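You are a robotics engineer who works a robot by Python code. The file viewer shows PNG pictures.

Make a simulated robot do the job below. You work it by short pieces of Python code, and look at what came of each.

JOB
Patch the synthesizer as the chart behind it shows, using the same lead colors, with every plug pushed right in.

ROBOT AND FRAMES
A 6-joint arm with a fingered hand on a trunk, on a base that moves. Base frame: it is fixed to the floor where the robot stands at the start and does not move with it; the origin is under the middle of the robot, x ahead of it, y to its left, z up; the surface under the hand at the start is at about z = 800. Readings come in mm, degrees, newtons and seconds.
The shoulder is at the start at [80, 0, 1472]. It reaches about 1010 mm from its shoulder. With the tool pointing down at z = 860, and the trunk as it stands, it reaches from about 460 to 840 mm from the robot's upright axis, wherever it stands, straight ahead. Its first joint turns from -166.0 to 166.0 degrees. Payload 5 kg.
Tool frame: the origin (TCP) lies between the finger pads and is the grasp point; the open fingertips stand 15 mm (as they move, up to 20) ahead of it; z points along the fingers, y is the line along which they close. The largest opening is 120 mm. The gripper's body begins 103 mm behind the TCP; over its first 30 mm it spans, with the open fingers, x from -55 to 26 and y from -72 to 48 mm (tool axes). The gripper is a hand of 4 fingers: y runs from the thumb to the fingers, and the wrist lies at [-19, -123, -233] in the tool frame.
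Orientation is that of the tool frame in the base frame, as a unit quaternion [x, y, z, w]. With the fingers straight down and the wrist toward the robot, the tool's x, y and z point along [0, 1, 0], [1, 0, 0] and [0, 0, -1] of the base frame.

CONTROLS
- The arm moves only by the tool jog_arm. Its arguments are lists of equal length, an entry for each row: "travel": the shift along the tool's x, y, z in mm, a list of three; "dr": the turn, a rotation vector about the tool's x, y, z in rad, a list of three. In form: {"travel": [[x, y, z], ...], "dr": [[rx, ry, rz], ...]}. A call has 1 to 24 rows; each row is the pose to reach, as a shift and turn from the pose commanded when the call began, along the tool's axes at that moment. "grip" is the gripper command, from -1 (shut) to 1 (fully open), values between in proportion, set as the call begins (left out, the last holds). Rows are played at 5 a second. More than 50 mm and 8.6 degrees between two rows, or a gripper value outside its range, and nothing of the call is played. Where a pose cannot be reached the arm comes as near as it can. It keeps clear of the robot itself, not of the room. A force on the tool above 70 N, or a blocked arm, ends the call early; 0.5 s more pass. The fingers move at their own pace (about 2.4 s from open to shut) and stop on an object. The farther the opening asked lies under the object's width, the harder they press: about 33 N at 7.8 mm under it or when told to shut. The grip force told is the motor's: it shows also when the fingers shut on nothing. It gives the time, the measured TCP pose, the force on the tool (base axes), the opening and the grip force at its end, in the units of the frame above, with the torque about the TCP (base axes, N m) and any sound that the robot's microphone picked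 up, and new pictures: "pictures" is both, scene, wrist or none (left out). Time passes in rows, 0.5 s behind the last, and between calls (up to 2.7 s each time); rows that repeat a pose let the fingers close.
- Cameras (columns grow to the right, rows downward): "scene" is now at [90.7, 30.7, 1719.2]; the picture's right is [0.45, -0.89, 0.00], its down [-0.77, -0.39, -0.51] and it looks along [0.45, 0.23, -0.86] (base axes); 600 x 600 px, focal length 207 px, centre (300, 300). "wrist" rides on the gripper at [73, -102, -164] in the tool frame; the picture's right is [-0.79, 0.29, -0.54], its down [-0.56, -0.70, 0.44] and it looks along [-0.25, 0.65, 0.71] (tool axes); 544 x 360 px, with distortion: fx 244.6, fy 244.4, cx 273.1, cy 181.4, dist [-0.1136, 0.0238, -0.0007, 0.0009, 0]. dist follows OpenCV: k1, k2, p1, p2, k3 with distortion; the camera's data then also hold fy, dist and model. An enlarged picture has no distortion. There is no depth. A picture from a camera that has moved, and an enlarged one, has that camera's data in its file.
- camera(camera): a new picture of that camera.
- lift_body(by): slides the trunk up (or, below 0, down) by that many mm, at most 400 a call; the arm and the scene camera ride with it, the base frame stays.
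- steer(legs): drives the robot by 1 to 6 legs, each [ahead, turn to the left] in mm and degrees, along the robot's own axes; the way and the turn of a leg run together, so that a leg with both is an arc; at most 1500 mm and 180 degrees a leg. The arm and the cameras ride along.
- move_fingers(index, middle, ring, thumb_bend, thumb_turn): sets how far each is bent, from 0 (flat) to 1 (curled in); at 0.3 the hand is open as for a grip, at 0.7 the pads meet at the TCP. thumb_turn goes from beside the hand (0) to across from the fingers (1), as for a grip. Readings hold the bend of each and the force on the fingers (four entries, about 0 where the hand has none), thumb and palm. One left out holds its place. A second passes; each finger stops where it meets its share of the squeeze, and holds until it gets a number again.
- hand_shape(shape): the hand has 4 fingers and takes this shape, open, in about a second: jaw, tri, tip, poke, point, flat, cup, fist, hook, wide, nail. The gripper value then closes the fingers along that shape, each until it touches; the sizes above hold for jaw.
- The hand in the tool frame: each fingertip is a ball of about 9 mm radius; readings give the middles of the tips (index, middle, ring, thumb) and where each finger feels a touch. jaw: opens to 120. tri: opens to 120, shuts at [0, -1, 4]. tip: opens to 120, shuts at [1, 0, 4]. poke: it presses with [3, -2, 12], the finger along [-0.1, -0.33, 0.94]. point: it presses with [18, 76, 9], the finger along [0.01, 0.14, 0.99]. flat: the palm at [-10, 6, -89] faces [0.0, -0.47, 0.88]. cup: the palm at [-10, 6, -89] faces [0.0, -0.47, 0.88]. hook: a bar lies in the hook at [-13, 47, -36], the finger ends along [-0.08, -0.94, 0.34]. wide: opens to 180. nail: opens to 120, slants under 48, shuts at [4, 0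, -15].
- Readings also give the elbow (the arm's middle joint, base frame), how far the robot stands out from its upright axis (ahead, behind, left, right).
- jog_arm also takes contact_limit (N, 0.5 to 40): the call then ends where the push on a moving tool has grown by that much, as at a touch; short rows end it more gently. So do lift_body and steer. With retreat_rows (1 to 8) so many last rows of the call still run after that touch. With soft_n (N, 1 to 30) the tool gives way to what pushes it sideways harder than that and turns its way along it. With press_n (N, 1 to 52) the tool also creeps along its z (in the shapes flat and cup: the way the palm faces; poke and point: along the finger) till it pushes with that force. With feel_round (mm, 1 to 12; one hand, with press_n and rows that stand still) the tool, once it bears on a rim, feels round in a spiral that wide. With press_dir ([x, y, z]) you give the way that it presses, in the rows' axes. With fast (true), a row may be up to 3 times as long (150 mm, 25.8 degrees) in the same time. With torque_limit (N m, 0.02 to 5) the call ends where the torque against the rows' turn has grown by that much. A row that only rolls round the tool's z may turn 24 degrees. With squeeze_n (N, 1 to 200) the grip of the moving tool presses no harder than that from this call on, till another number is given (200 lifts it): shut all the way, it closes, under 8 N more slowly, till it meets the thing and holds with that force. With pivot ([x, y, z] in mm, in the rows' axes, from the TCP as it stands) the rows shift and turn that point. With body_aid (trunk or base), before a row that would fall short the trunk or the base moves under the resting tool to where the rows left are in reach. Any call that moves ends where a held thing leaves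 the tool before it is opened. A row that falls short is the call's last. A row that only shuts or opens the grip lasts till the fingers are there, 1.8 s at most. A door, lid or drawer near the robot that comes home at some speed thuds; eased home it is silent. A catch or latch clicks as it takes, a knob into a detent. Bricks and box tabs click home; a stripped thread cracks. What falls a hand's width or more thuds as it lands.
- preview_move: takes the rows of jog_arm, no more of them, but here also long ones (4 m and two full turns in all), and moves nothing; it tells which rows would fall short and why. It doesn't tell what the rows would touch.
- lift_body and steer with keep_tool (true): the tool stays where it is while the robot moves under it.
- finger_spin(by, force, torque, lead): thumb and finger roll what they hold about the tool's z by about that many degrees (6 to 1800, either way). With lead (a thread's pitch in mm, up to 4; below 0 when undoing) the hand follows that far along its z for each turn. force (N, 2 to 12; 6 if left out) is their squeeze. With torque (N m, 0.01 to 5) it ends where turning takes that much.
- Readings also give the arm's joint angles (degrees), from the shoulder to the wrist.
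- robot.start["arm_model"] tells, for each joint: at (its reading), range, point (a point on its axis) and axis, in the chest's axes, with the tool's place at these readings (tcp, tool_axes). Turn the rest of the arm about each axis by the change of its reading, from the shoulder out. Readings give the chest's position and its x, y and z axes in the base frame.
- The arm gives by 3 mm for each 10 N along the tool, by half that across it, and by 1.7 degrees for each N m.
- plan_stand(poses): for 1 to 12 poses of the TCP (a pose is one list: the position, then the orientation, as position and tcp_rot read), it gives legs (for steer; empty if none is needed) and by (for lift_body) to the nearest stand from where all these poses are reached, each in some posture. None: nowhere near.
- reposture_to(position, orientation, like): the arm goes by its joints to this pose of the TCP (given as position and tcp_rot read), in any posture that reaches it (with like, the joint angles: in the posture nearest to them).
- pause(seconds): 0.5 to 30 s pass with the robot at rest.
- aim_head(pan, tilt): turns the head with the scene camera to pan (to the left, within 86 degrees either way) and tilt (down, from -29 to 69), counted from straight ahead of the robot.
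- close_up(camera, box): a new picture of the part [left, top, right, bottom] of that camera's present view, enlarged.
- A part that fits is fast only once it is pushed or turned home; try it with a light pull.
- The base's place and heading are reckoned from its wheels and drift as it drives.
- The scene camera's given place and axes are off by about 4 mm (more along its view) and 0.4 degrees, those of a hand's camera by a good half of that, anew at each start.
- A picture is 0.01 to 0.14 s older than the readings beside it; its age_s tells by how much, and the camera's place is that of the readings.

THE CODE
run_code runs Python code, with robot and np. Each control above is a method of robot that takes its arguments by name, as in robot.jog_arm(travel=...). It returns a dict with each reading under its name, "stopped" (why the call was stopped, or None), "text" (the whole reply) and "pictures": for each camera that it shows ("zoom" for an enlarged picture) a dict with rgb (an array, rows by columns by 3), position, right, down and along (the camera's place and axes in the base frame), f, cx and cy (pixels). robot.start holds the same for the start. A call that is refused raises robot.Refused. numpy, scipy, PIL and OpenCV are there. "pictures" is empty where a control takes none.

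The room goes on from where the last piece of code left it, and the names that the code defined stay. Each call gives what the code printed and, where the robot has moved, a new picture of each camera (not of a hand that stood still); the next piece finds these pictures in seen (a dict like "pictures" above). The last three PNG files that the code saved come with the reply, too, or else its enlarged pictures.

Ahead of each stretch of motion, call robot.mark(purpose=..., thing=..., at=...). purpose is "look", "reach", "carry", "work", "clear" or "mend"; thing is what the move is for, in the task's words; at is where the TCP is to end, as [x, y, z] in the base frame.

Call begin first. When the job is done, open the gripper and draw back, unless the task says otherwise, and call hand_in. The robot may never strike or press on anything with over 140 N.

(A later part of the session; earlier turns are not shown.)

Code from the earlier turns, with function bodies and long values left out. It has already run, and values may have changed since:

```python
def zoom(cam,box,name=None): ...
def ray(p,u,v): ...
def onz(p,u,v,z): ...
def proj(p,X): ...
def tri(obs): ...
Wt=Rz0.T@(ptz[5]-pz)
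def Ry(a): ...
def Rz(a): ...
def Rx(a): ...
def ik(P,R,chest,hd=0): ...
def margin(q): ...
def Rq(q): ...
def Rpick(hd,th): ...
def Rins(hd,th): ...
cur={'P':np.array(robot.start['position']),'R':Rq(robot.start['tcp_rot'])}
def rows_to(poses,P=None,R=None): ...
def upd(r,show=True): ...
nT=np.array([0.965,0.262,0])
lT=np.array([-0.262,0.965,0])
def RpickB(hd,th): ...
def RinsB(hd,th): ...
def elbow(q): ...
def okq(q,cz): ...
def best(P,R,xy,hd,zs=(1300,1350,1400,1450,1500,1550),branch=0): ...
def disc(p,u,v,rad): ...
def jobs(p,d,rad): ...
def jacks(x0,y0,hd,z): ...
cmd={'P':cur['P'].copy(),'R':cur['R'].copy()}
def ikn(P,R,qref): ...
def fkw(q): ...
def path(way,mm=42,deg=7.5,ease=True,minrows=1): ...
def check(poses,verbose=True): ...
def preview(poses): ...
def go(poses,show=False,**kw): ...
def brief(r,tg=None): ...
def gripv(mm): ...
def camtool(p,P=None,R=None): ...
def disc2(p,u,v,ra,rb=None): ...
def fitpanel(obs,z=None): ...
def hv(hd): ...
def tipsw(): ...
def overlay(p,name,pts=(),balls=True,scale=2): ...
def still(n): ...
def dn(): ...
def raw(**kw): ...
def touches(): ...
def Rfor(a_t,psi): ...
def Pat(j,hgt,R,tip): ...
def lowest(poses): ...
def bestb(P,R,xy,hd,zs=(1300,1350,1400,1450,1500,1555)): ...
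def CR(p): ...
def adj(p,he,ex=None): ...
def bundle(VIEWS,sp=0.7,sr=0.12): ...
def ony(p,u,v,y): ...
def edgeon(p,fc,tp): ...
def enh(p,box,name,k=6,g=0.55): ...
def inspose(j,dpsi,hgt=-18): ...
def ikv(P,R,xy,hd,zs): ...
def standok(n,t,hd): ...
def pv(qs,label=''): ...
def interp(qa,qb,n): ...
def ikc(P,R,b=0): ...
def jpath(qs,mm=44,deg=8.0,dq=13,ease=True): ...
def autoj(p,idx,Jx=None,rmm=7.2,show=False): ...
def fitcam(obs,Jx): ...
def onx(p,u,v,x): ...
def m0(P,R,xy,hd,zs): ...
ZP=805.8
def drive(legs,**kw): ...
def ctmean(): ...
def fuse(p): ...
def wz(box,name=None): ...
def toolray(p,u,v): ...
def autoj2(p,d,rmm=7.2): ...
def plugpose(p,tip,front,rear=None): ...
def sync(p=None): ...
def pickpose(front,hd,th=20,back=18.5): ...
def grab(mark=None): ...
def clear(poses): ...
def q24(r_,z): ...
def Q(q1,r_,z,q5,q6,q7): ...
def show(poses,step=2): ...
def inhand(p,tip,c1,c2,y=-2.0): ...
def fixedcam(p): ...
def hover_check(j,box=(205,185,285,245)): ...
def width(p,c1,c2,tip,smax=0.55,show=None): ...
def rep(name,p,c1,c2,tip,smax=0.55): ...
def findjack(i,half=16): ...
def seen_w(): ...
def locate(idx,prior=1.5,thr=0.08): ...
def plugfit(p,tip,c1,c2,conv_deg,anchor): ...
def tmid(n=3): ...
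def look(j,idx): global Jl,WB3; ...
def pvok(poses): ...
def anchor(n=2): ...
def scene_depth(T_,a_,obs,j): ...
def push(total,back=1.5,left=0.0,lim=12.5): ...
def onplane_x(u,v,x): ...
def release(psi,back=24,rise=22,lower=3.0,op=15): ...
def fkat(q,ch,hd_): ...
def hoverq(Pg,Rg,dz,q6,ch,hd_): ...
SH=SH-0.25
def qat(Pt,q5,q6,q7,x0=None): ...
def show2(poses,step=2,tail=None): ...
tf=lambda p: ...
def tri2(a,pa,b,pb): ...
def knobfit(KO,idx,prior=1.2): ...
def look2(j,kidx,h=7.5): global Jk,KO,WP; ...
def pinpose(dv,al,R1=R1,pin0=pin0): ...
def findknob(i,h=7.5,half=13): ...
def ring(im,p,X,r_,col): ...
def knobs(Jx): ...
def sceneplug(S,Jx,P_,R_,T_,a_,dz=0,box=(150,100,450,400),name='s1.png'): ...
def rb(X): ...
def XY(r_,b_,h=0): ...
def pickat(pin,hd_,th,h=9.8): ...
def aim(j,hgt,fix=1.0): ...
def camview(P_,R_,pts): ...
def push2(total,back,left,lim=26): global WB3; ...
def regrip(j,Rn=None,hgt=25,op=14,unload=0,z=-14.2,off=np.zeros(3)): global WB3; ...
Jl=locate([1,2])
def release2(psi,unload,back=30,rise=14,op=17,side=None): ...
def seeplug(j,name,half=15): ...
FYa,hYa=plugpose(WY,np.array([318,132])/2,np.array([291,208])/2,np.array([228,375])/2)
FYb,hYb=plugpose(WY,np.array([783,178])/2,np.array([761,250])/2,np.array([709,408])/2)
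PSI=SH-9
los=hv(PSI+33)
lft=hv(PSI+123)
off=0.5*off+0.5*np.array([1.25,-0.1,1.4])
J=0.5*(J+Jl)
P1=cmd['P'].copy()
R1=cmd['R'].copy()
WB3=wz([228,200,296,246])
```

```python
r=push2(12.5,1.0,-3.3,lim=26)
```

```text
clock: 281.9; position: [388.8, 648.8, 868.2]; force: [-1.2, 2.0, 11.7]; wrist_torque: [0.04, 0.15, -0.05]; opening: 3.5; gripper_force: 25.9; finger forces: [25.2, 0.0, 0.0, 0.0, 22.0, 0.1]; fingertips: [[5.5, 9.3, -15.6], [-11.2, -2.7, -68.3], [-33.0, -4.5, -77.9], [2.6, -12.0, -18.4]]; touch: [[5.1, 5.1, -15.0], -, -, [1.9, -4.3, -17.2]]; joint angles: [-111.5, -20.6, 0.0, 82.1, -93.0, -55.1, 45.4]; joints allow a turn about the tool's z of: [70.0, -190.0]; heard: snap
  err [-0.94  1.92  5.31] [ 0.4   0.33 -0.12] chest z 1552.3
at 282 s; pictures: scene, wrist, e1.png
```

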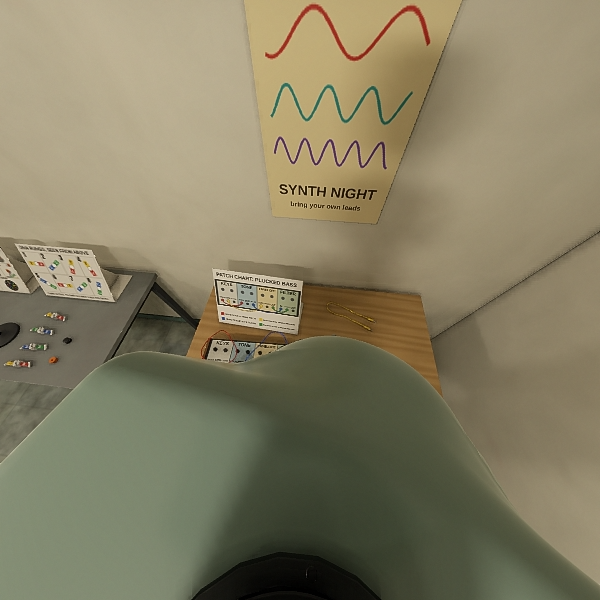

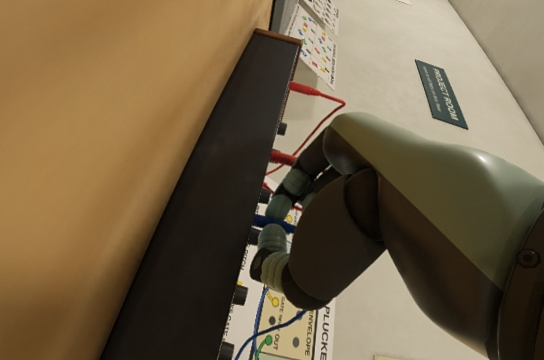

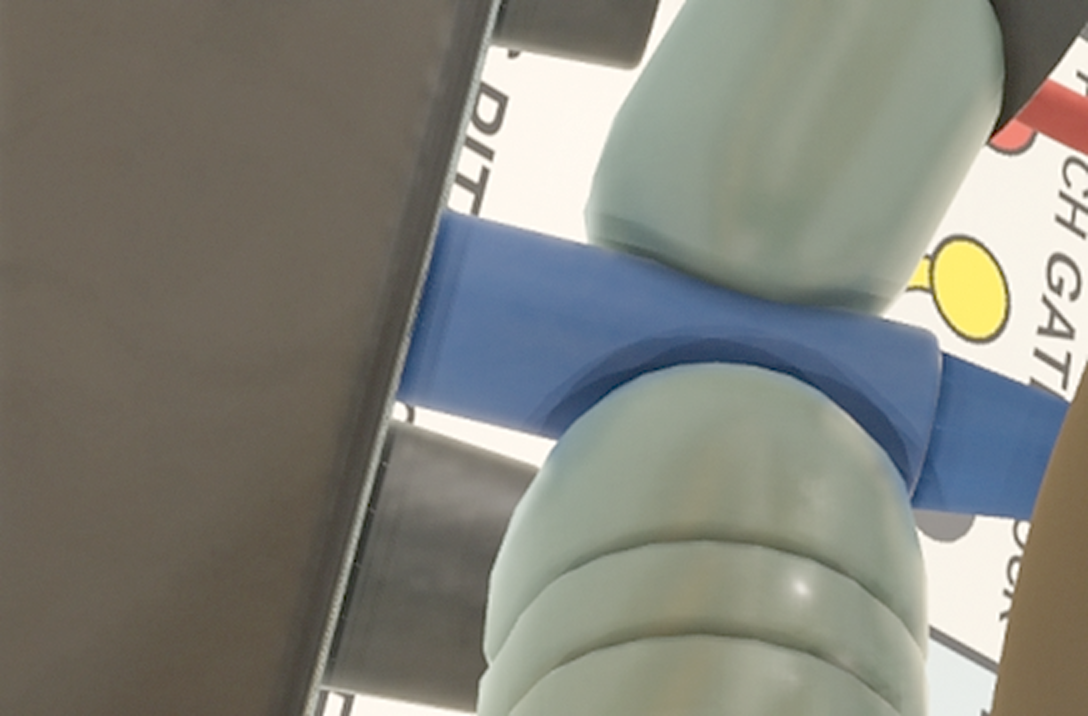

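```python
P1=cmd['P'].copy(); R1=cmd['R'].copy(); dv=lft*2.2+los*0.7
r=go([(P1+dv*k/7.2+[0,0,k],R1) for k in (2.5,5,6.5,7.2,7.2,7.2)])
WB3=wz([228,200,296,246]); enh(WB3,[0,0,544,358],'e1.png',2,0.5)
```

```text
clock: 283.8; position: [391.1, 649.4, 870.6]; force: [-0.5, -0.6, -2.9]; mean force: [-0.77, -0.14, -0.58]; wrist_torque: [0.04, -0.16, 0.0]; opening: 3.5; gripper_force: 25.7; finger forces: [23.6, 0.1, 0.0, 0.1, 23.5, 0.0]; fingertips: [[5.4, 8.5, -14.7], [-11.2, -2.7, -68.3], [-33.0, -4.5, -77.9], [3.3, -12.2, -17.2]]; touch: [[5.5, 3.3, -15.0], -, -, [4.5, -6.3, -16.2]]; joint angles: [-111.6, -20.8, 0.0, 82.9, -92.3, -55.3, 44.2]; joints allow a turn about the tool's z of: [70.0, -190.0]
  err [2.3  0.41 0.51] [ 0.1   0.04 -0.07] chest z 1551.0
at 284 s; pictures: scene, wrist, e1.png
```

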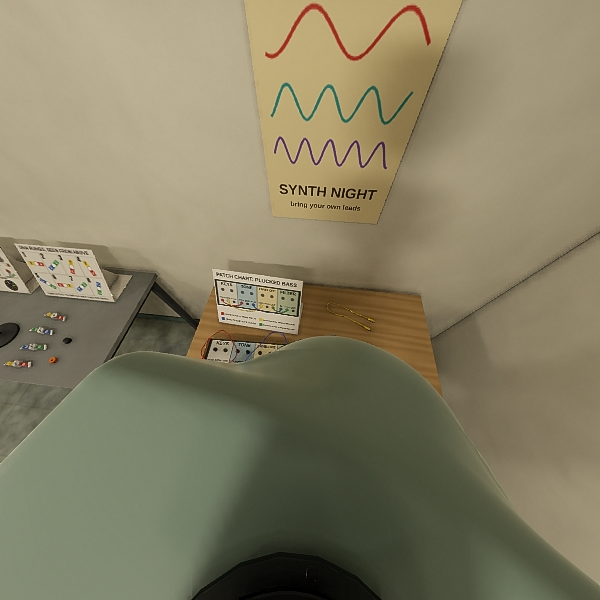

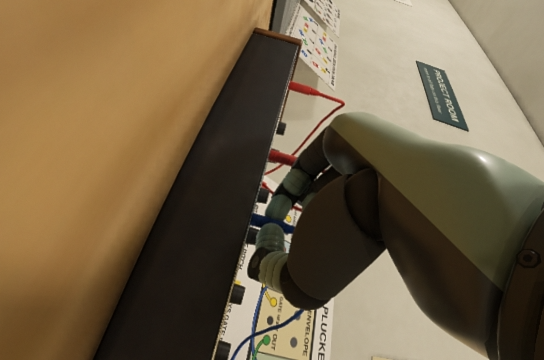

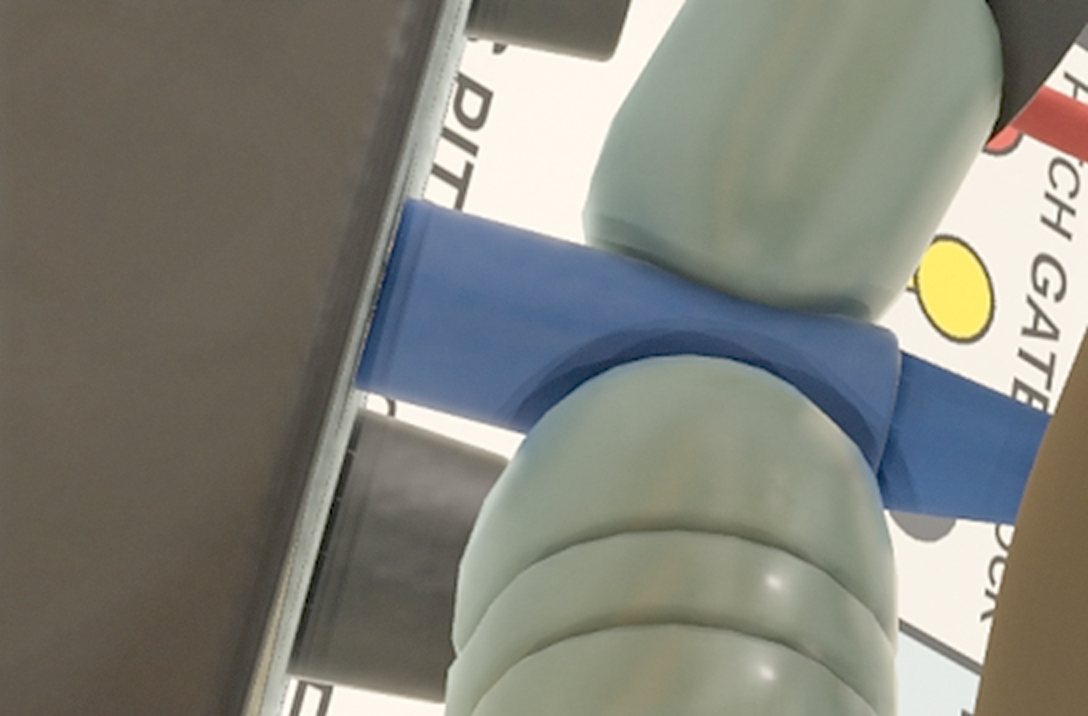

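```python
robot.mark(purpose='clear',thing='blue plug in TONE pulse',at=[float(v) for v in cmd['P']-hv(PSI)*30+[0,0,14]])
r=release2(PSI,-1.5,back=30,rise=14,op=18)
seeplug(5,'e1.png',12); seeplug(3,'e2.png',12); seeplug(8,'e3.png',12)
```

```text
clock: 286.1; position: [360.0, 646.6, 886.1]; force: [-0.4, 0.2, -0.7]; wrist_torque: [0.01, 0.0, 0.05]; opening: 18.1; gripper_force: 0.0; finger forces: [0.0, 0.1, 0.0, 0.0, 0.0, 0.0]; fingertips: [[4.2, 18.9, -14.0], [-11.1, -4.3, -55.7], [-33.4, -7.7, -65.8], [2.8, -19.6, -16.8]]; joint angles: [-121.2, -21.0, 0.0, 85.9, -86.4, -63.8, 41.0]; joints allow a turn about the tool's z of: [10.0, -200.0]
  err [0.86 2.13 3.51] [ 0.16  0.06 -0.16] chest z 1551.1
5 [235.87 236.6 ]
3 [254.   175.86]
8 [194.97 377.91]
at 286 s; pictures: scene, wrist, e1.png, e2.png
```

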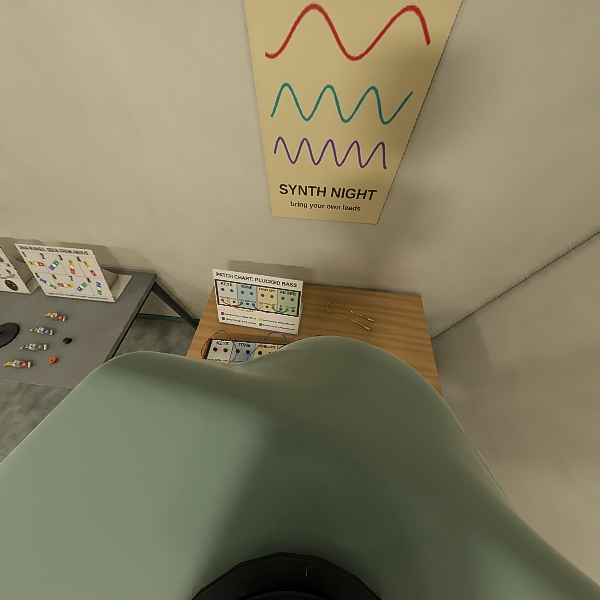

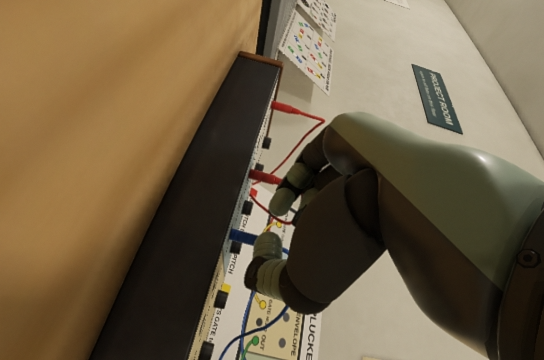

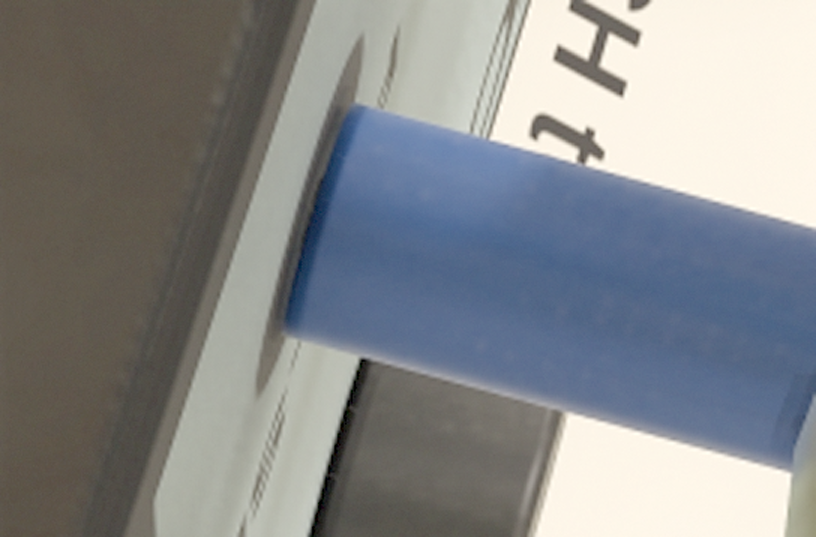

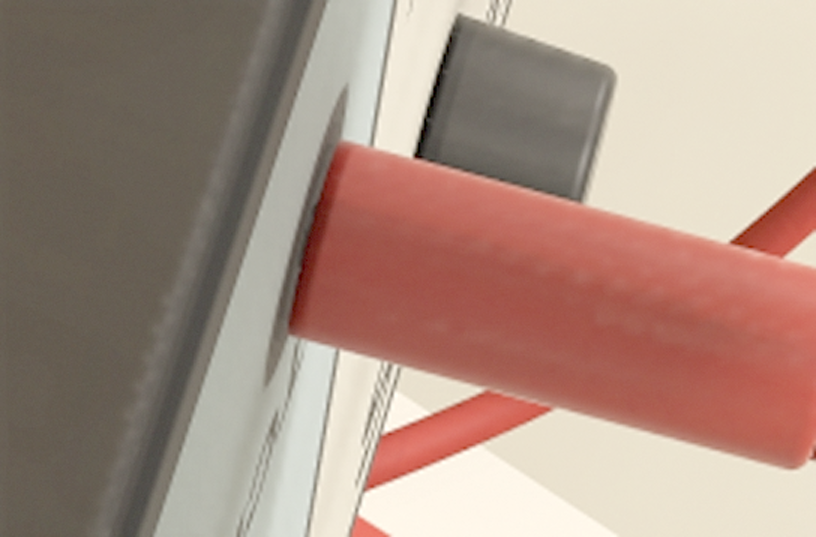

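```python
print(nT,lT,cur['chest'],cur['hd'],cur['r']['stands out'])
print({k:v for k,v in cur['r'].items() if k in('trunk travel','elbow')})
print([ (j['range']) for j in robot.start['arm_model']['joints']] if 'joints' in robot.start['arm_model'] else robot.start['arm_model'])
for nm,(F_,h_) in {'b':(FYb,hYb),'a':(FYa,hYa)}.items():
  Pg,Rg=pickpose(F_,h_,20); print(nm,'wrist',Pg+Rg@Wt)
  for dl in (0,-100,-200):
    for hd_ in (cur['hd'],SH):
      for cz in (1552,1450,1350,1250):
        ch=cur['chest']+lT*dl; ch[2]=cz
        s=ik(Pg,Rg,ch,hd_)
        if s: print(nm,dl,round(hd_),cz,[ (np.round(q[[0,1,3,4,5,6]]).tolist(),round(okq(q,cz))) for q in s])
```

```text
[0.96 0.26 0.  ] [-0.26  0.96  0.  ] [ 175.1  326.  1551.1] -4.651824300105324 [296.0, 296.0, 393.0, 338.0]
{'elbow': [305.5, 222.1, 1157.1]}
{'at': [-37.4, 23.0, 0.0, 123.92, -23.58, -114.1, 21.32], 'range': [[-164.0, 164.0], [-66.0, 124.0], [0.0, 0.0], [2.0, 147.0], [-164.0, 164.0], [-115.0, 115.0], [-172.0, 172.0]], 'point': [[79.9, -0.1, 105.1], [79.9, -0.1, 0.1], [117.8, 28.9, -112.3], [234.6, 118.2, -359.5], [307.5, 173.9, -289.5], [407.7, 250.5, -95.9], [449.8, 250.6, -151.8]], 'axis': [[0.0001, 0.0001, -1.0], [0.6074, -0.7944, 0.0], [0.0, 0.0, 0.0], [0.6074, -0.7944, 0.0], [0.4336, 0.3315, 0.8379], [0.2904, -0.9317, 0.2183], [0.6017, 0.0004, -0.7987]], 'slides': [False, False, False, False, False, False, False], 'tcp': [530.6, 270.1, -328.9], 'tool_axes': [[0.0, 1.0, 0.0005], [1.0, 0.0, -0.0001], [-0.0001, 0.0005, -1.0]]}
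b wrist [ 927.64  250.97 1007.59]
b 0 -5 1250 [([1.0, 49.0, 46.0, -17.0, -134.0, -176.0], -19), ([1.0, 49.0, 46.0, 163.0, 134.0, 4.0], -19)]
b 0 18 1250 [([26.0, 51.0, 42.0, -19.0, -131.0, -178.0], -16), ([26.0, 51.0, 42.0, 161.0, 131.0, 2.0], -16)]
b -100 -5 1350 [([-7.0, 45.0, 38.0, -8.0, -123.0, -162.0], -8), ([-7.0, 45.0, 38.0, 172.0, 123.0, 18.0], -8)]
b -100 -5 1250 [([-7.0, 43.0, 58.0, -11.0, -142.0, -166.0], -27), ([-7.0, 43.0, 58.0, 169.0, 142.0, 14.0], -27)]
b -100 18 1350 [([18.0, 46.0, 36.0, -10.0, -122.0, -165.0], -7), ([18.0, 46.0, 36.0, 170.0, 122.0, 15.0], -7)]
b -100 18 1250 [([18.0, 44.0, 57.0, -14.0, -140.0, -170.0], -25), ([18.0, 44.0, 57.0, 166.0, 140.0, 10.0], -25)]
b -200 -5 1350 [([-16.0, 41.0, 45.0, -2.0, -128.0, -151.0], -13), ([-16.0, 41.0, 45.0, 178.0, 128.0, 29.0], -14)]
b -200 -5 1250 [([-16.0, 40.0, 63.0, -2.0, -145.0, -152.0], -30), ([-16.0, 40.0, 63.0, 178.0, 145.0, 28.0], -30)]
b -200 18 1350 [([9.0, 41.0, 46.0, -4.0, -128.0, -155.0], -13), ([9.0, 41.0, 46.0, 176.0, 128.0, 25.0], -13)]
b -200 18 1250 [([9.0, 40.0, 64.0, -5.0, -145.0, -157.0], -30), ([9.0, 40.0, 64.0, 175.0, 145.0, 23.0], -30)]
a wrist [ 973.19  258.72 1007.59]
a -100 -5 1250 [([-8.0, 54.0, 36.0, -14.0, -130.0, -170.0], -15), ([-8.0, 54.0, 36.0, 166.0, 130.0, 10.0], -15)]
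a -100 18 1250 [([17.0, 55.0, 34.0, -16.0, -128.0, -173.0], -13), ([17.0, 55.0, 34.0, 164.0, 128.0, 7.0], -13)]
a -200 -5 1250 [([-16.0, 50.0, 45.0, -7.0, -135.0, -160.0], -20), ([-16.0, 50.0, 45.0, 173.0, 135.0, 20.0], -20)]
a -200 18 1250 [([9.0, 50.0, 45.0, -10.0, -136.0, -164.0], -21), ([9.0, 50.0, 45.0, 170.0, 136.0, 16.0], -21)]
at 286 s; pictures: none, as the robot has not moved
```

```python
SZ=zoom('scene',[190,280,390,380]); enh(SZ,[0,0,SZ['rgb'].shape[1],SZ['rgb'].shape[0]],'e1.png',2,0.7); print(SZ['rgb'].shape)
WB=wz([150,180,420,360]); enh(WB,[0,0,544,362],'e2.png',2,0.6)
```

```text
(600, 600, 3)
at 286 s; pictures: e1.png, e2.png
```

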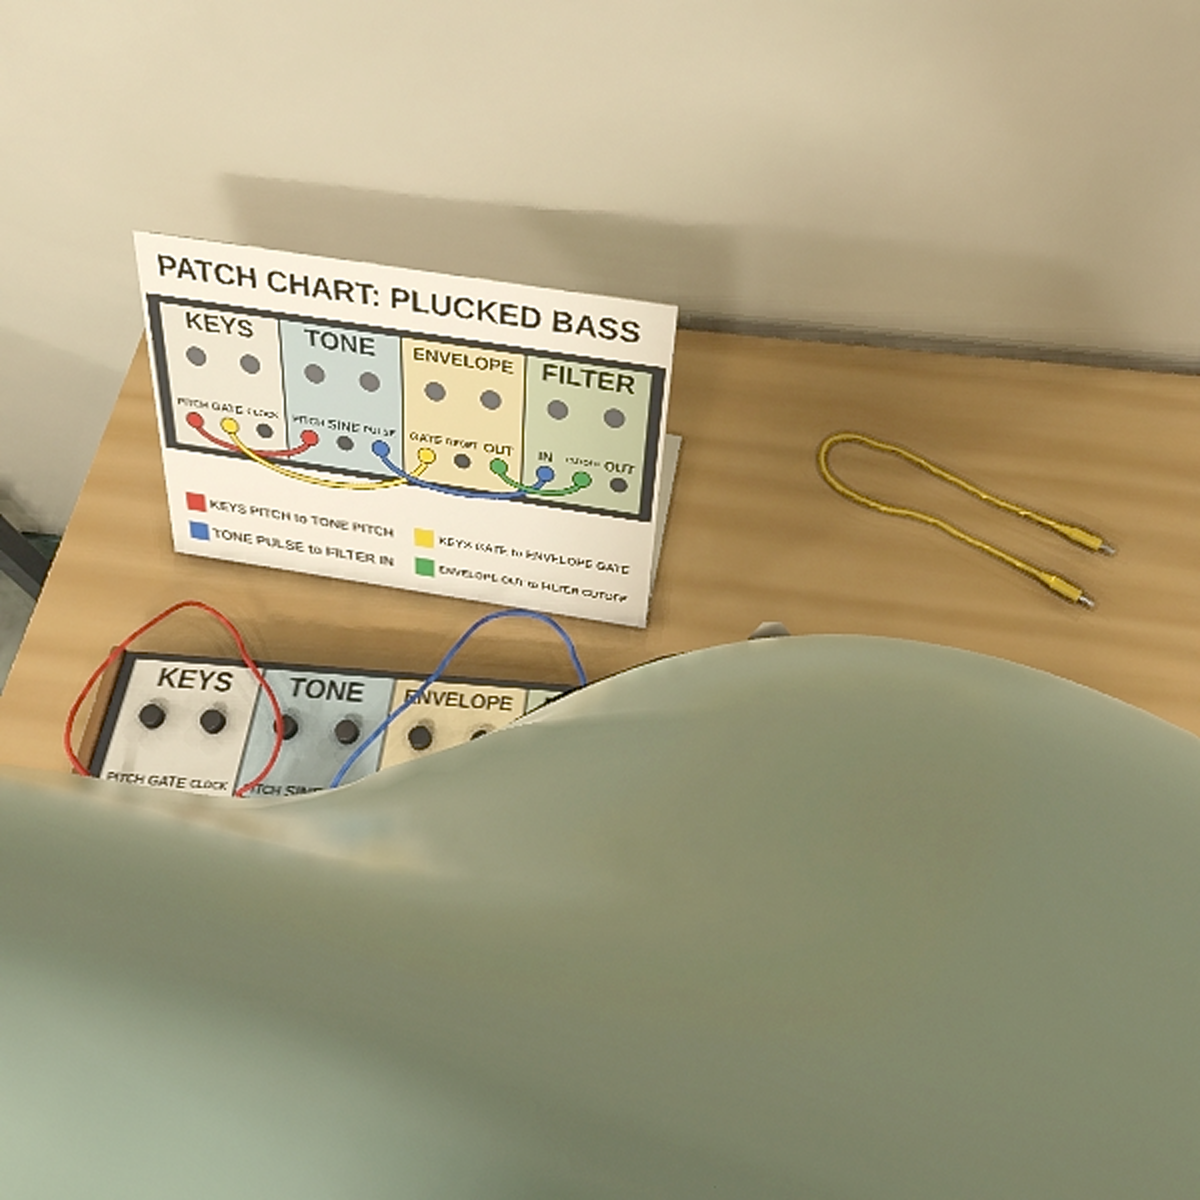

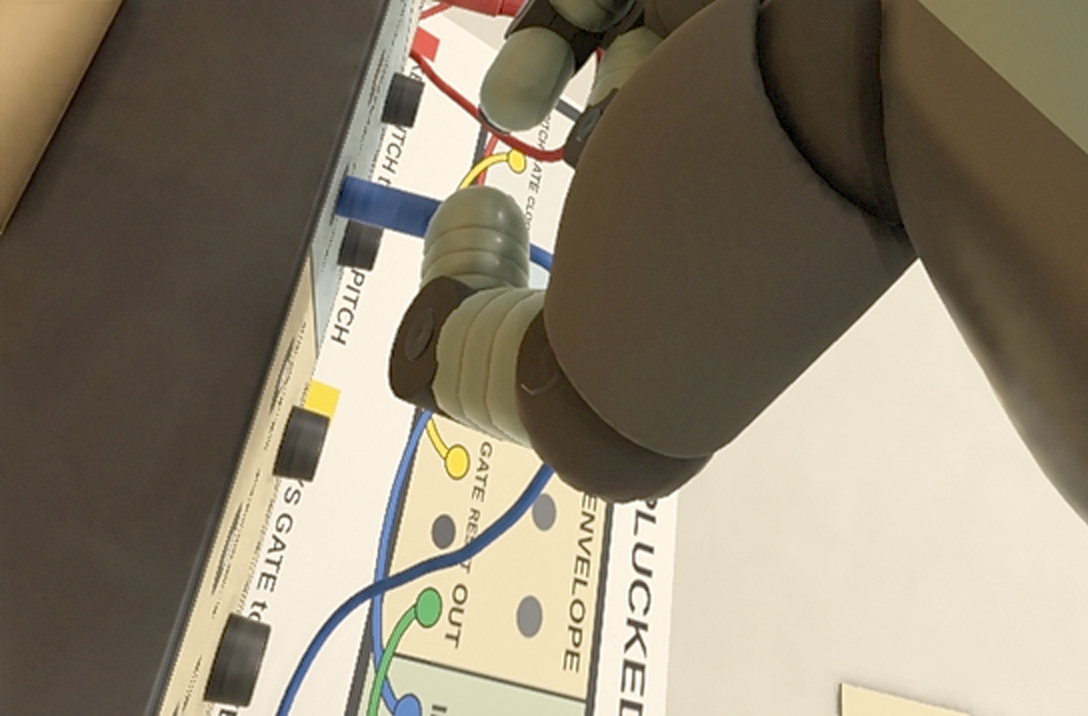

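```python
sp=np.array([(333,787),(365,742),(410,700),(440,665),(470,630),(515,611),(555,622),(580,670)])/2
wp=np.array([(550,470),(510,520),(470,550),(420,570),(370,590),(325,630),(283,712)])/2
ts=np.linspace(0,len(sp)-1,141); spp=np.column_stack([np.interp(ts,np.arange(len(sp)),sp[:,k]) for k in (0,1)])
for w in wp:
    o1,d1=ray(WB,*w); best=None
    for s in spp:
        o2,d2=ray(SZ,*s); t=np.linalg.lstsq(np.column_stack([d1,-d2]),o2-o1,rcond=None)[0]; X1=o1+d1*t[0]; e=np.linalg.norm(X1-o2-d2*t[1])
        if best is None or e<best[0]: best=(e,X1)
    print(np.round(best[1]),round(best[0],1))
ch,hd_=cur['chest'],cur['hd']
for th in (0,10,-10):
    R_=RpickB(hYb,th); pin=FYb-14*hv(hYb); pin[2]=810.8; P_=pin-R_@np.array([3.5,-0.8,-15.2]); s=ik(P_,R_,ch,hd_); print('B',th,np.round(P_),[(np.round(q[[0,1,3,4,5,6]]).tolist(),round(okq(q,ch[2]))) for q in s[:1]])
for xy in [(600,170),(560,200),(620,230),(580,260),(540,150)]:
  for h in (-160,180,160):
    F_=np.array([*xy,ZP]); P_,R_=pickpose(F_,h,20); s=ik(P_,R_,ch,hd_)
    RB=RpickB(h,0); pin=F_-14*hv(h); pin[2]=810.8; s2=ik(pin-RB@np.array([3.5,-0.8,-15.2]),RB,ch,hd_)
    print(xy,h,'A',[(np.round(q[[0,1,3,4,5,6]]).tolist(),round(okq(q,ch[2]))) for q in s[:1]],'B',[(np.round(q[[0,1,3,4,5,6]]).tolist(),round(okq(q,ch[2]))) for q in s2[:1]])
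```

```text
[445. 627. 927.] 0.6
[468. 621. 922.] 0.4
[489. 618. 915.] 0.1
[512. 616. 904.] 0.1
[536. 614. 891.] 0.6
[553. 605. 881.] 0.6
[569. 584. 874.] 0.3
B 0 [788. 172. 796.] [([15.0, 11.0, 63.0, 8.0, -38.0, -13.0], 38)]
B 10 [788. 170. 796.] [([9.0, 11.0, 64.0, -10.0, -37.0, -0.0], 39)]
B -10 [789. 175. 795.] [([19.0, 13.0, 59.0, 25.0, -39.0, -24.0], 34)]
(600, 170) -160 A [] B [([3.0, -9.0, 86.0, -37.0, -63.0, 76.0], 13)]
(600, 170) 180 A [] B [([0.0, -3.0, 80.0, -38.0, -77.0, 94.0], 21)]
(600, 170) 160 A [([32.0, 32.0, 25.0, 30.0, -87.0, -109.0], 0)] B [([0.0, 3.0, 73.0, -36.0, -88.0, 110.0], 27)]
(560, 200) -160 A [([19.0, 26.0, 36.0, 15.0, -101.0, -129.0], 11)] B [([-3.0, -15.0, 91.0, -38.0, -66.0, 81.0], 0)]
(560, 200) 180 A [([25.0, 23.0, 40.0, 23.0, -99.0, -117.0], 15)] B [([-5.0, -9.0, 86.0, -38.0, -80.0, 98.0], 13)]
(560, 200) 160 A [([32.0, 18.0, 49.0, 30.0, -96.0, -104.0], 19)] B [([-4.0, -3.0, 80.0, -35.0, -91.0, 113.0], 21)]
(620, 230) -160 A [] B [([-9.0, -6.0, 83.0, -38.0, -70.0, 85.0], 17)]
(620, 230) 180 A [] B [([-10.0, -0.0, 77.0, -37.0, -83.0, 102.0], 25)]
(620, 230) 160 A [([25.0, 26.0, 35.0, 33.0, -88.0, -102.0], 10)] B [([-9.0, 6.0, 70.0, -33.0, -92.0, 118.0], 23)]
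(580, 260) -160 A [([11.0, 26.0, 36.0, 19.0, -99.0, -123.0], 11)] B [([-15.0, -11.0, 88.0, -38.0, -74.0, 91.0], 10)]
(580, 260) 180 A [([18.0, 21.0, 44.0, 27.0, -97.0, -110.0], 18)] B [([-16.0, -5.0, 83.0, -36.0, -86.0, 107.0], 18)]
(580, 260) 160 A [([24.0, 15.0, 53.0, 34.0, -93.0, -97.0], 22)] B [([-14.0, 0.0, 76.0, -32.0, -96.0, 121.0], 19)]
(540, 150) -160 A [([25.0, 27.0, 33.0, 11.0, -101.0, -135.0], 8)] B [([9.0, -16.0, 92.0, -36.0, -59.0, 71.0], -2)]
(540, 150) 180 A [([31.0, 26.0, 36.0, 19.0, -99.0, -123.0], 11)] B [([5.0, -11.0, 88.0, -38.0, -74.0, 90.0], 10)]
(540, 150) 160 A [([38.0, 22.0, 43.0, 27.0, -97.0, -110.0], 18)] B [([5.0, -5.0, 82.0, -36.0, -86.0, 106.0], 18)]
at 286 s; pictures: none, as the robot has not moved
```

```python
def pickB(front,hd,th=0,back=14):
    R=RpickB(hd,th); pin=np.array([front[0],front[1],0])-back*hv(hd); pin[2]=810.8
    return pin-R@np.array([3.5,-0.8,-15.2]),R
Pg,Rg=pickB(FYb,hYb); qpre=ikn(Pg+[0,0,45],Rg,np.array([15,11,0,63,8,-38,-13.])); print(Pg,qpre)
q1=qat([362,625,945],-84,-63,38)
q2=qat([470,520,1005],-66,-56,30)
q3=qat([630,350,985],-32,-48,12)
q4=qat([745,225,910],-4,-44,-6)
ps=jpath([q1,q2,q3,q4,qpre]); show2(ps,2); clear(ps); lowest(ps); pvok(ps)
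for P_,R_ in ps[:14]: print(np.round(P_+R_@np.array([73,-102,-164.])),end=' ')
```

```text
[788.4  172.42 795.6 ] [ 14.53   8.89   0.    73.84   6.65 -46.2  -11.  ]
0 [359. 639. 903.] [-122.  -24.   91.  -86.  -64.   40.] m 32 plug hd 153 dip 79 g [ 0.91 -0.14  0.39] W [178. 470. 995.]
2 [383. 607. 975.] [-117.  -33.  110.  -80.  -62.   36.] m 33 plug hd 149 dip 72 g [ 0.85 -0.22  0.48] W [ 204.  442. 1076.]
4 [ 439.  559. 1005.] [-101.  -38.  121.  -72.  -58.   33.] m 26 plug hd 143 dip 64 g [ 0.76 -0.25  0.59] W [ 241.  433. 1127.]
6 [480. 505. 998.] [-84. -39. 124. -63. -55.  29.] m 21 plug hd 136 dip 58 g [ 0.69 -0.22  0.69] W [ 274.  426. 1144.]
8 [515. 459. 981.] [-67. -37. 124. -55. -53.  25.] m 16 plug hd 127 dip 53 g [ 0.62 -0.2   0.76] W [ 311.  427. 1146.]
10 [557. 419. 976.] [-49. -34. 124. -47. -51.  20.] m 5 plug hd 113 dip 47 g [ 0.53 -0.2   0.82] W [ 360.  422. 1152.]
12 [609. 371. 981.] [-30. -28. 123. -36. -49.  15.] m -13 plug hd 99 dip 40 g [ 0.43 -0.24  0.87] W [ 420.  398. 1162.]
14 [667. 312. 971.] [-12. -21. 118. -23. -46.   6.] m -8 plug hd 88 dip 33 g [ 0.31 -0.26  0.92] W [ 486.  350. 1160.]
16 [718. 256. 932.] [  1. -12. 106. -10. -44.  -2.] m 9 plug hd 84 dip 27 g [ 0.21 -0.21  0.95] W [ 549.  292. 1132.]
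18 [766. 200. 889.] [ 10.  -1.  91.   1. -44.  -8.] m 24 plug hd 81 dip 20 g [ 0.09 -0.14  0.99] W [ 613.  225. 1103.]
20 [788. 172. 841.] [ 15.   9.  74.   7. -46. -11.] m 38 plug hd 81 dip 15 g [-0.  0.  1.] W [ 664.  177. 1074.]
clearance chart 169 synth 15 table 36
cam [198. 510. 887.]; camc [204. 514. 866.]; wrist [178. 470. 994.]; knuck [251. 659. 922.]; thenar [277. 563. 906.]; ring [789. 125. 874.]; 
would fall short: row 11, 12, 13, 14, 15, 16, 17, 18, 19, 20, 21 (row 11: the arm would meet the robot's body; short by 18.0 mm and 5.0 degrees; another posture of the arm reaches the last pose; with body_aid the robot looks for a place from which the rows are in reach)
[198. 510. 887.] [202. 496. 929.] [214. 489. 969.] [231. 485. 998.] [ 248.  482. 1021.] [ 264.  478. 1035.] [ 280.  475. 1037.] [ 297.  475. 1038.] [ 318.  477. 1040.] [ 344.  479. 1045.] [ 374.  479. 1050.] [ 408.  474. 1058.] [ 446.  463. 1068.] [ 486.  443. 1079.]
at 286 s; pictures: scene, wrist
```

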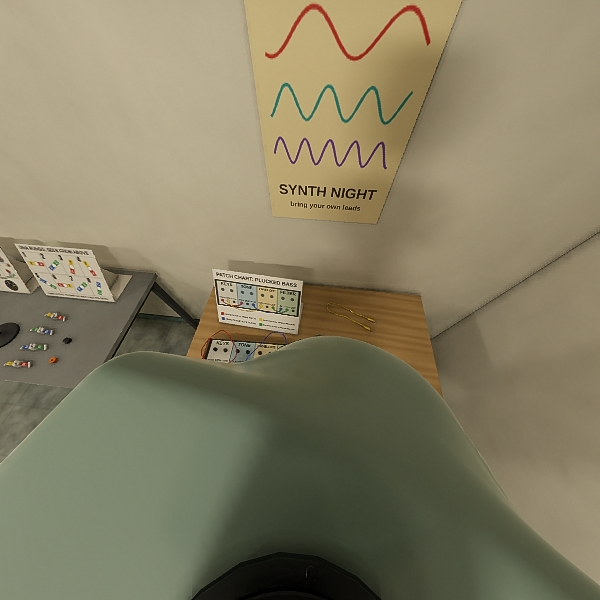

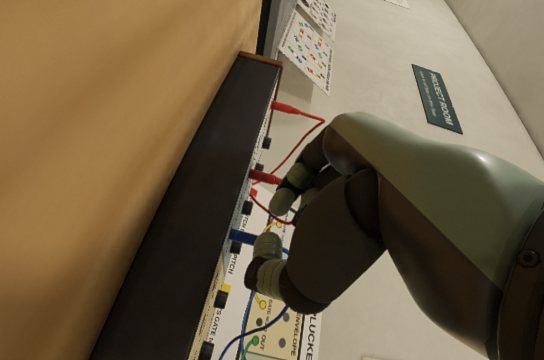

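```python
q1=qat([362,630,945],-84,-63,38)
q2=qat([490,560,1000],-66,-58,30)
q3=qat([680,385,975],-34,-56,12)
q4=qat([765,235,905],-4,-48,-6)
ps=jpath([q1,q2,q3,q4,qpre]); ps=ps+[ps[-1]]; show2(ps,2); clear(ps); ok=pvok(ps); print(len(ps))
```

```text
0 [361. 638. 902.] [-121.  -24.   91.  -86.  -64.   40.] m 31 plug hd 153 dip 79 g [ 0.91 -0.14  0.39] W [179. 470. 994.]
2 [377. 630. 975.] [-117.  -30.  109.  -80.  -62.   36.] m 33 plug hd 146 dip 71 g [ 0.84 -0.25  0.48] W [ 196.  465. 1074.]
4 [ 437.  605. 1002.] [-101.  -31.  116.  -73.  -59.   33.] m 25 plug hd 137 dip 63 g [ 0.76 -0.29  0.58] W [ 236.  478. 1116.]
6 [493. 556. 998.] [-85. -31. 119. -65. -58.  30.] m 15 plug hd 130 dip 58 g [ 0.69 -0.27  0.67] W [ 280.  478. 1134.]
8 [540. 505. 980.] [-69. -29. 119. -57. -57.  25.] m 7 plug hd 123 dip 54 g [ 0.63 -0.22  0.74] W [ 330.  478. 1137.]
10 [596. 463. 974.] [-52. -24. 118. -49. -57.  21.] m -3 plug hd 112 dip 49 g [ 0.56 -0.21  0.8 ] W [ 396.  474. 1147.]
12 [659. 410. 975.] [-35. -18. 116. -38. -56.  15.] m -2 plug hd 100 dip 42 g [ 0.46 -0.2   0.87] W [ 474.  446. 1160.]
14 [709. 344. 964.] [-18. -12. 112. -26. -54.   7.] m 9 plug hd 92 dip 35 g [ 0.35 -0.18  0.92] W [ 540.  387. 1163.]
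16 [745. 277. 929.] [ -3.  -6. 102. -12. -50.  -2.] m 16 plug hd 88 dip 28 g [ 0.22 -0.15  0.96] W [ 589.  310. 1139.]
18 [776. 211. 888.] [  9.   1.  89.   0. -47.  -8.] m 27 plug hd 83 dip 20 g [ 0.1  -0.1   0.99] W [ 631.  231. 1108.]
20 [788. 172. 841.] [ 15.   9.  74.   7. -46. -11.] m 38 plug hd 81 dip 15 g [-0.  0.  1.] W [ 664.  177. 1074.]
21 [788. 172. 841.] [ 15.   9.  74.   7. -46. -11.] m 38 plug hd 81 dip 15 g [-0.  0.  1.] W [ 664.  177. 1074.]
clearance chart 120 synth 15 table 36
would fall short: row 11, 12, 13, 14, 15, 16, 17, 18, 19, 20, 21, 22 (row 11: the arm would meet the robot's body; short by 27.0 mm and 6.0 degrees; another posture of the arm reaches the last pose; with body_aid the robot looks for a place from which the rows are in reach)
22
at 286 s; pictures: scene, wrist
```

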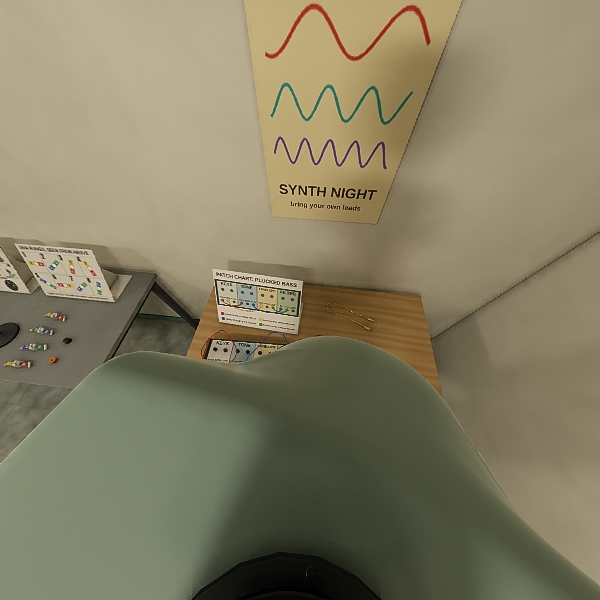

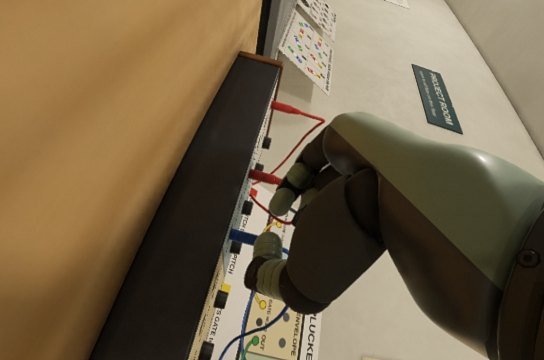

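```python
q1=qat([362,630,945],-84,-64,38)
q2=qat([495,565,1000],-64,-70,32)
q3=qat([665,385,970],-32,-74,14)
q4=qat([765,235,900],-4,-56,-4)
ps=jpath([q1,q2,q3,q4,qpre]); ps=ps+[ps[-1]]; show2(ps,2); clear(ps); ok=pvok(ps); print(len(ps))
if ok:
    robot.mark(purpose='reach',thing='yellow lead, near plug',at=[float(v) for v in Pg])
    r=go(ps,grip=gripv(21))
    WZ=wz([215,195,335,275]); enh(WZ,[0,0,544,362],'e1.png',2,0.5)
    print(WZ['TP'],cmd['P'],proj(WZ,FYb)*2)
```

```text
0 [361. 636. 902.] [-122.  -24.   91.  -86.  -64.   40.] m 32 plug hd 154 dip 80 g [ 0.91 -0.14  0.39] W [179. 468. 994.]
2 [372. 637. 974.] [-118.  -28.  107.  -81.  -65.   37.] m 33 plug hd 142 dip 71 g [ 0.84 -0.25  0.47] W [ 186.  475. 1069.]
4 [421. 621. 999.] [-107.  -27.  113.  -74.  -67.   35.] m 27 plug hd 134 dip 63 g [ 0.76 -0.3   0.57] W [ 214.  500. 1109.]
6 [ 472.  587. 1005.] [-95. -26. 117. -68. -69.  33.] m 20 plug hd 126 dip 58 g [ 0.69 -0.3   0.66] W [ 254.  515. 1136.]
8 [517. 541. 990.] [-81. -25. 118. -60. -71.  30.] m 14 plug hd 120 dip 54 g [ 0.63 -0.23  0.74] W [ 305.  521. 1146.]
10 [561. 496. 977.] [-65. -21. 117. -52. -72.  26.] m 9 plug hd 113 dip 50 g [ 0.57 -0.16  0.81] W [ 369.  521. 1157.]
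12 [614. 446. 972.] [-47. -16. 116. -43. -73.  21.] m 8 plug hd 104 dip 44 g [ 0.49 -0.09  0.87] W [ 452.  502. 1173.]
14 [668. 380. 970.] [-28. -10. 114. -31. -74.  13.] m 13 plug hd 95 dip 37 g [ 0.38 -0.02  0.93] W [ 538.  443. 1190.]
16 [717. 315. 943.] [-11.  -5. 107. -18. -67.   5.] m 19 plug hd 91 dip 30 g [0.25 0.01 0.97] W [ 598.  359. 1174.]
18 [758. 248. 907.] [  2.   0.  95.  -6. -58.  -3.] m 26 plug hd 86 dip 23 g [ 0.13 -0.01  0.99] W [ 634.  273. 1139.]
20 [785. 185. 858.] [ 13.   7.  79.   4. -49.  -9.] m 35 plug hd 82 dip 16 g [ 0.03 -0.01  1.  ] W [ 659.  193. 1090.]
22 [788. 172. 841.] [ 15.   9.  74.   7. -46. -11.] m 38 plug hd 81 dip 15 g [-0.  0.  1.] W [ 664.  177. 1074.]
clearance chart 120 synth 14 table 36
every row is in reach
23
clock: 291.6; position: [788.5, 172.1, 838.5]; force: [-0.4, -1.1, 0.2]; wrist_torque: [0.02, 0.02, -0.03]; opening: 21.9; gripper_force: 0.2; finger forces: [0.1, 0.1, 0.1, 0.0, 0.1, 0.0]; fingertips: [[4.4, 19.6, -15.0], [-11.1, -4.3, -55.7], [-33.4, -7.7, -65.8], [2.8, -20.9, -16.8]]; joint angles: [14.5, 8.9, 0.0, 73.4, 6.6, -45.9, -11.0]; joints allow a turn about the tool's z of: [100.0, -80.0]
  err [ 0.11 -0.28 -2.08] [-0.06  0.25 -0.09] chest z 1551.1
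[788.19 171.82 837.69] [788.39 172.38 840.58] [397.16 477.46]
at 292 s; pictures: scene, wrist, e1.png
```

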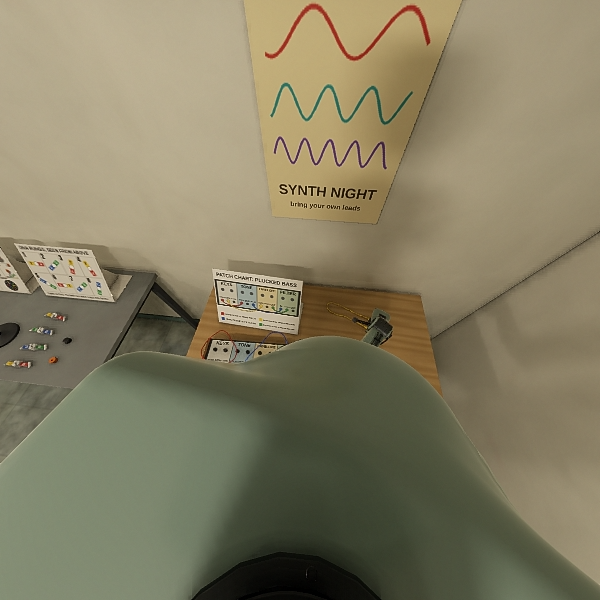

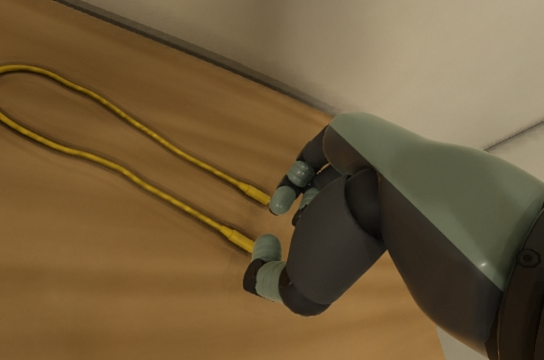

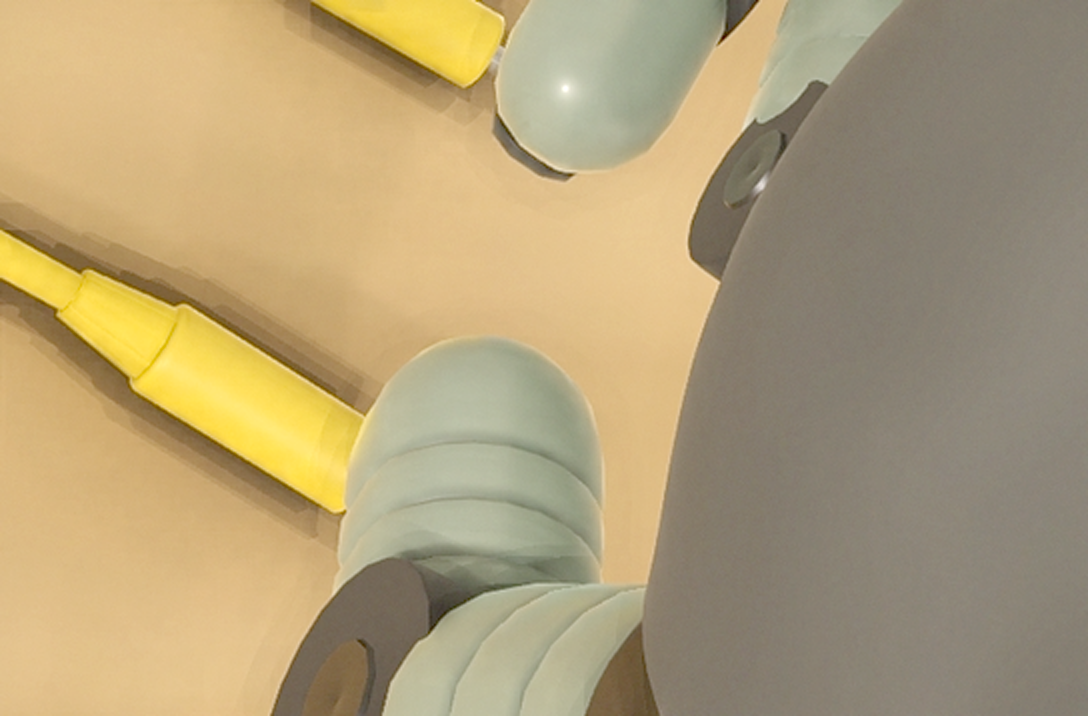

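```python
Rr=onz(WZ,157/2,345/2,ZP); Ff=onz(WZ,364/2,472/2,ZP); Rl=onz(WZ,72/2,292/2,ZP)
h_=np.degrees(np.arctan2(*(Ff-Rl)[[1,0]])); print(Rr,Ff,np.linalg.norm(Rr-Ff),h_)
FYb=Rr+25.7*hv(h_); hYb=h_
Pg,Rg=pickB(FYb,hYb,0,15); print(Pg)
cmd['P']=cmd['P']*0.3+WZ['TP']*0.7
pp=[(Pg+[0,0,30],Rg),(Pg+[0,0,18],Rg),(Pg+[0,0,10],Rg),(Pg+[0,0,4],Rg)]
if pvok(pp):
    r=go(pp,contact_limit=4)
    WB3=wz([228,200,296,246]); enh(WB3,[0,0,544,358],'e1.png',2,0.5)
```

```text
[790.13 191.71 805.8 ] [784.92 166.21 805.8 ] 26.030516187395403 -101.6807600046655
[788.04 177.64 795.6 ]
every row is in reach
clock: 293.7; position: [789.7, 177.6, 800.4]; force: [0.2, 0.0, 0.2]; wrist_torque: [0.01, -0.01, -0.01]; opening: 21.9; gripper_force: 0.1; finger forces: [0.0, 0.0, 0.0, 0.1, 0.0, 0.0]; fingertips: [[4.4, 19.6, -15.0], [-11.1, -4.3, -55.7], [-33.4, -7.7, -65.8], [2.8, -20.9, -16.8]]; joint angles: [13.6, 10.5, 0.0, 64.6, 6.2, -38.7, -10.1]; joints allow a turn about the tool's z of: [90.0, -60.0]
  err [ 1.66 -0.04  0.8 ] [0.03 0.32 0.07] chest z 1551.1
at 294 s; pictures: scene, wrist, e1.png
```

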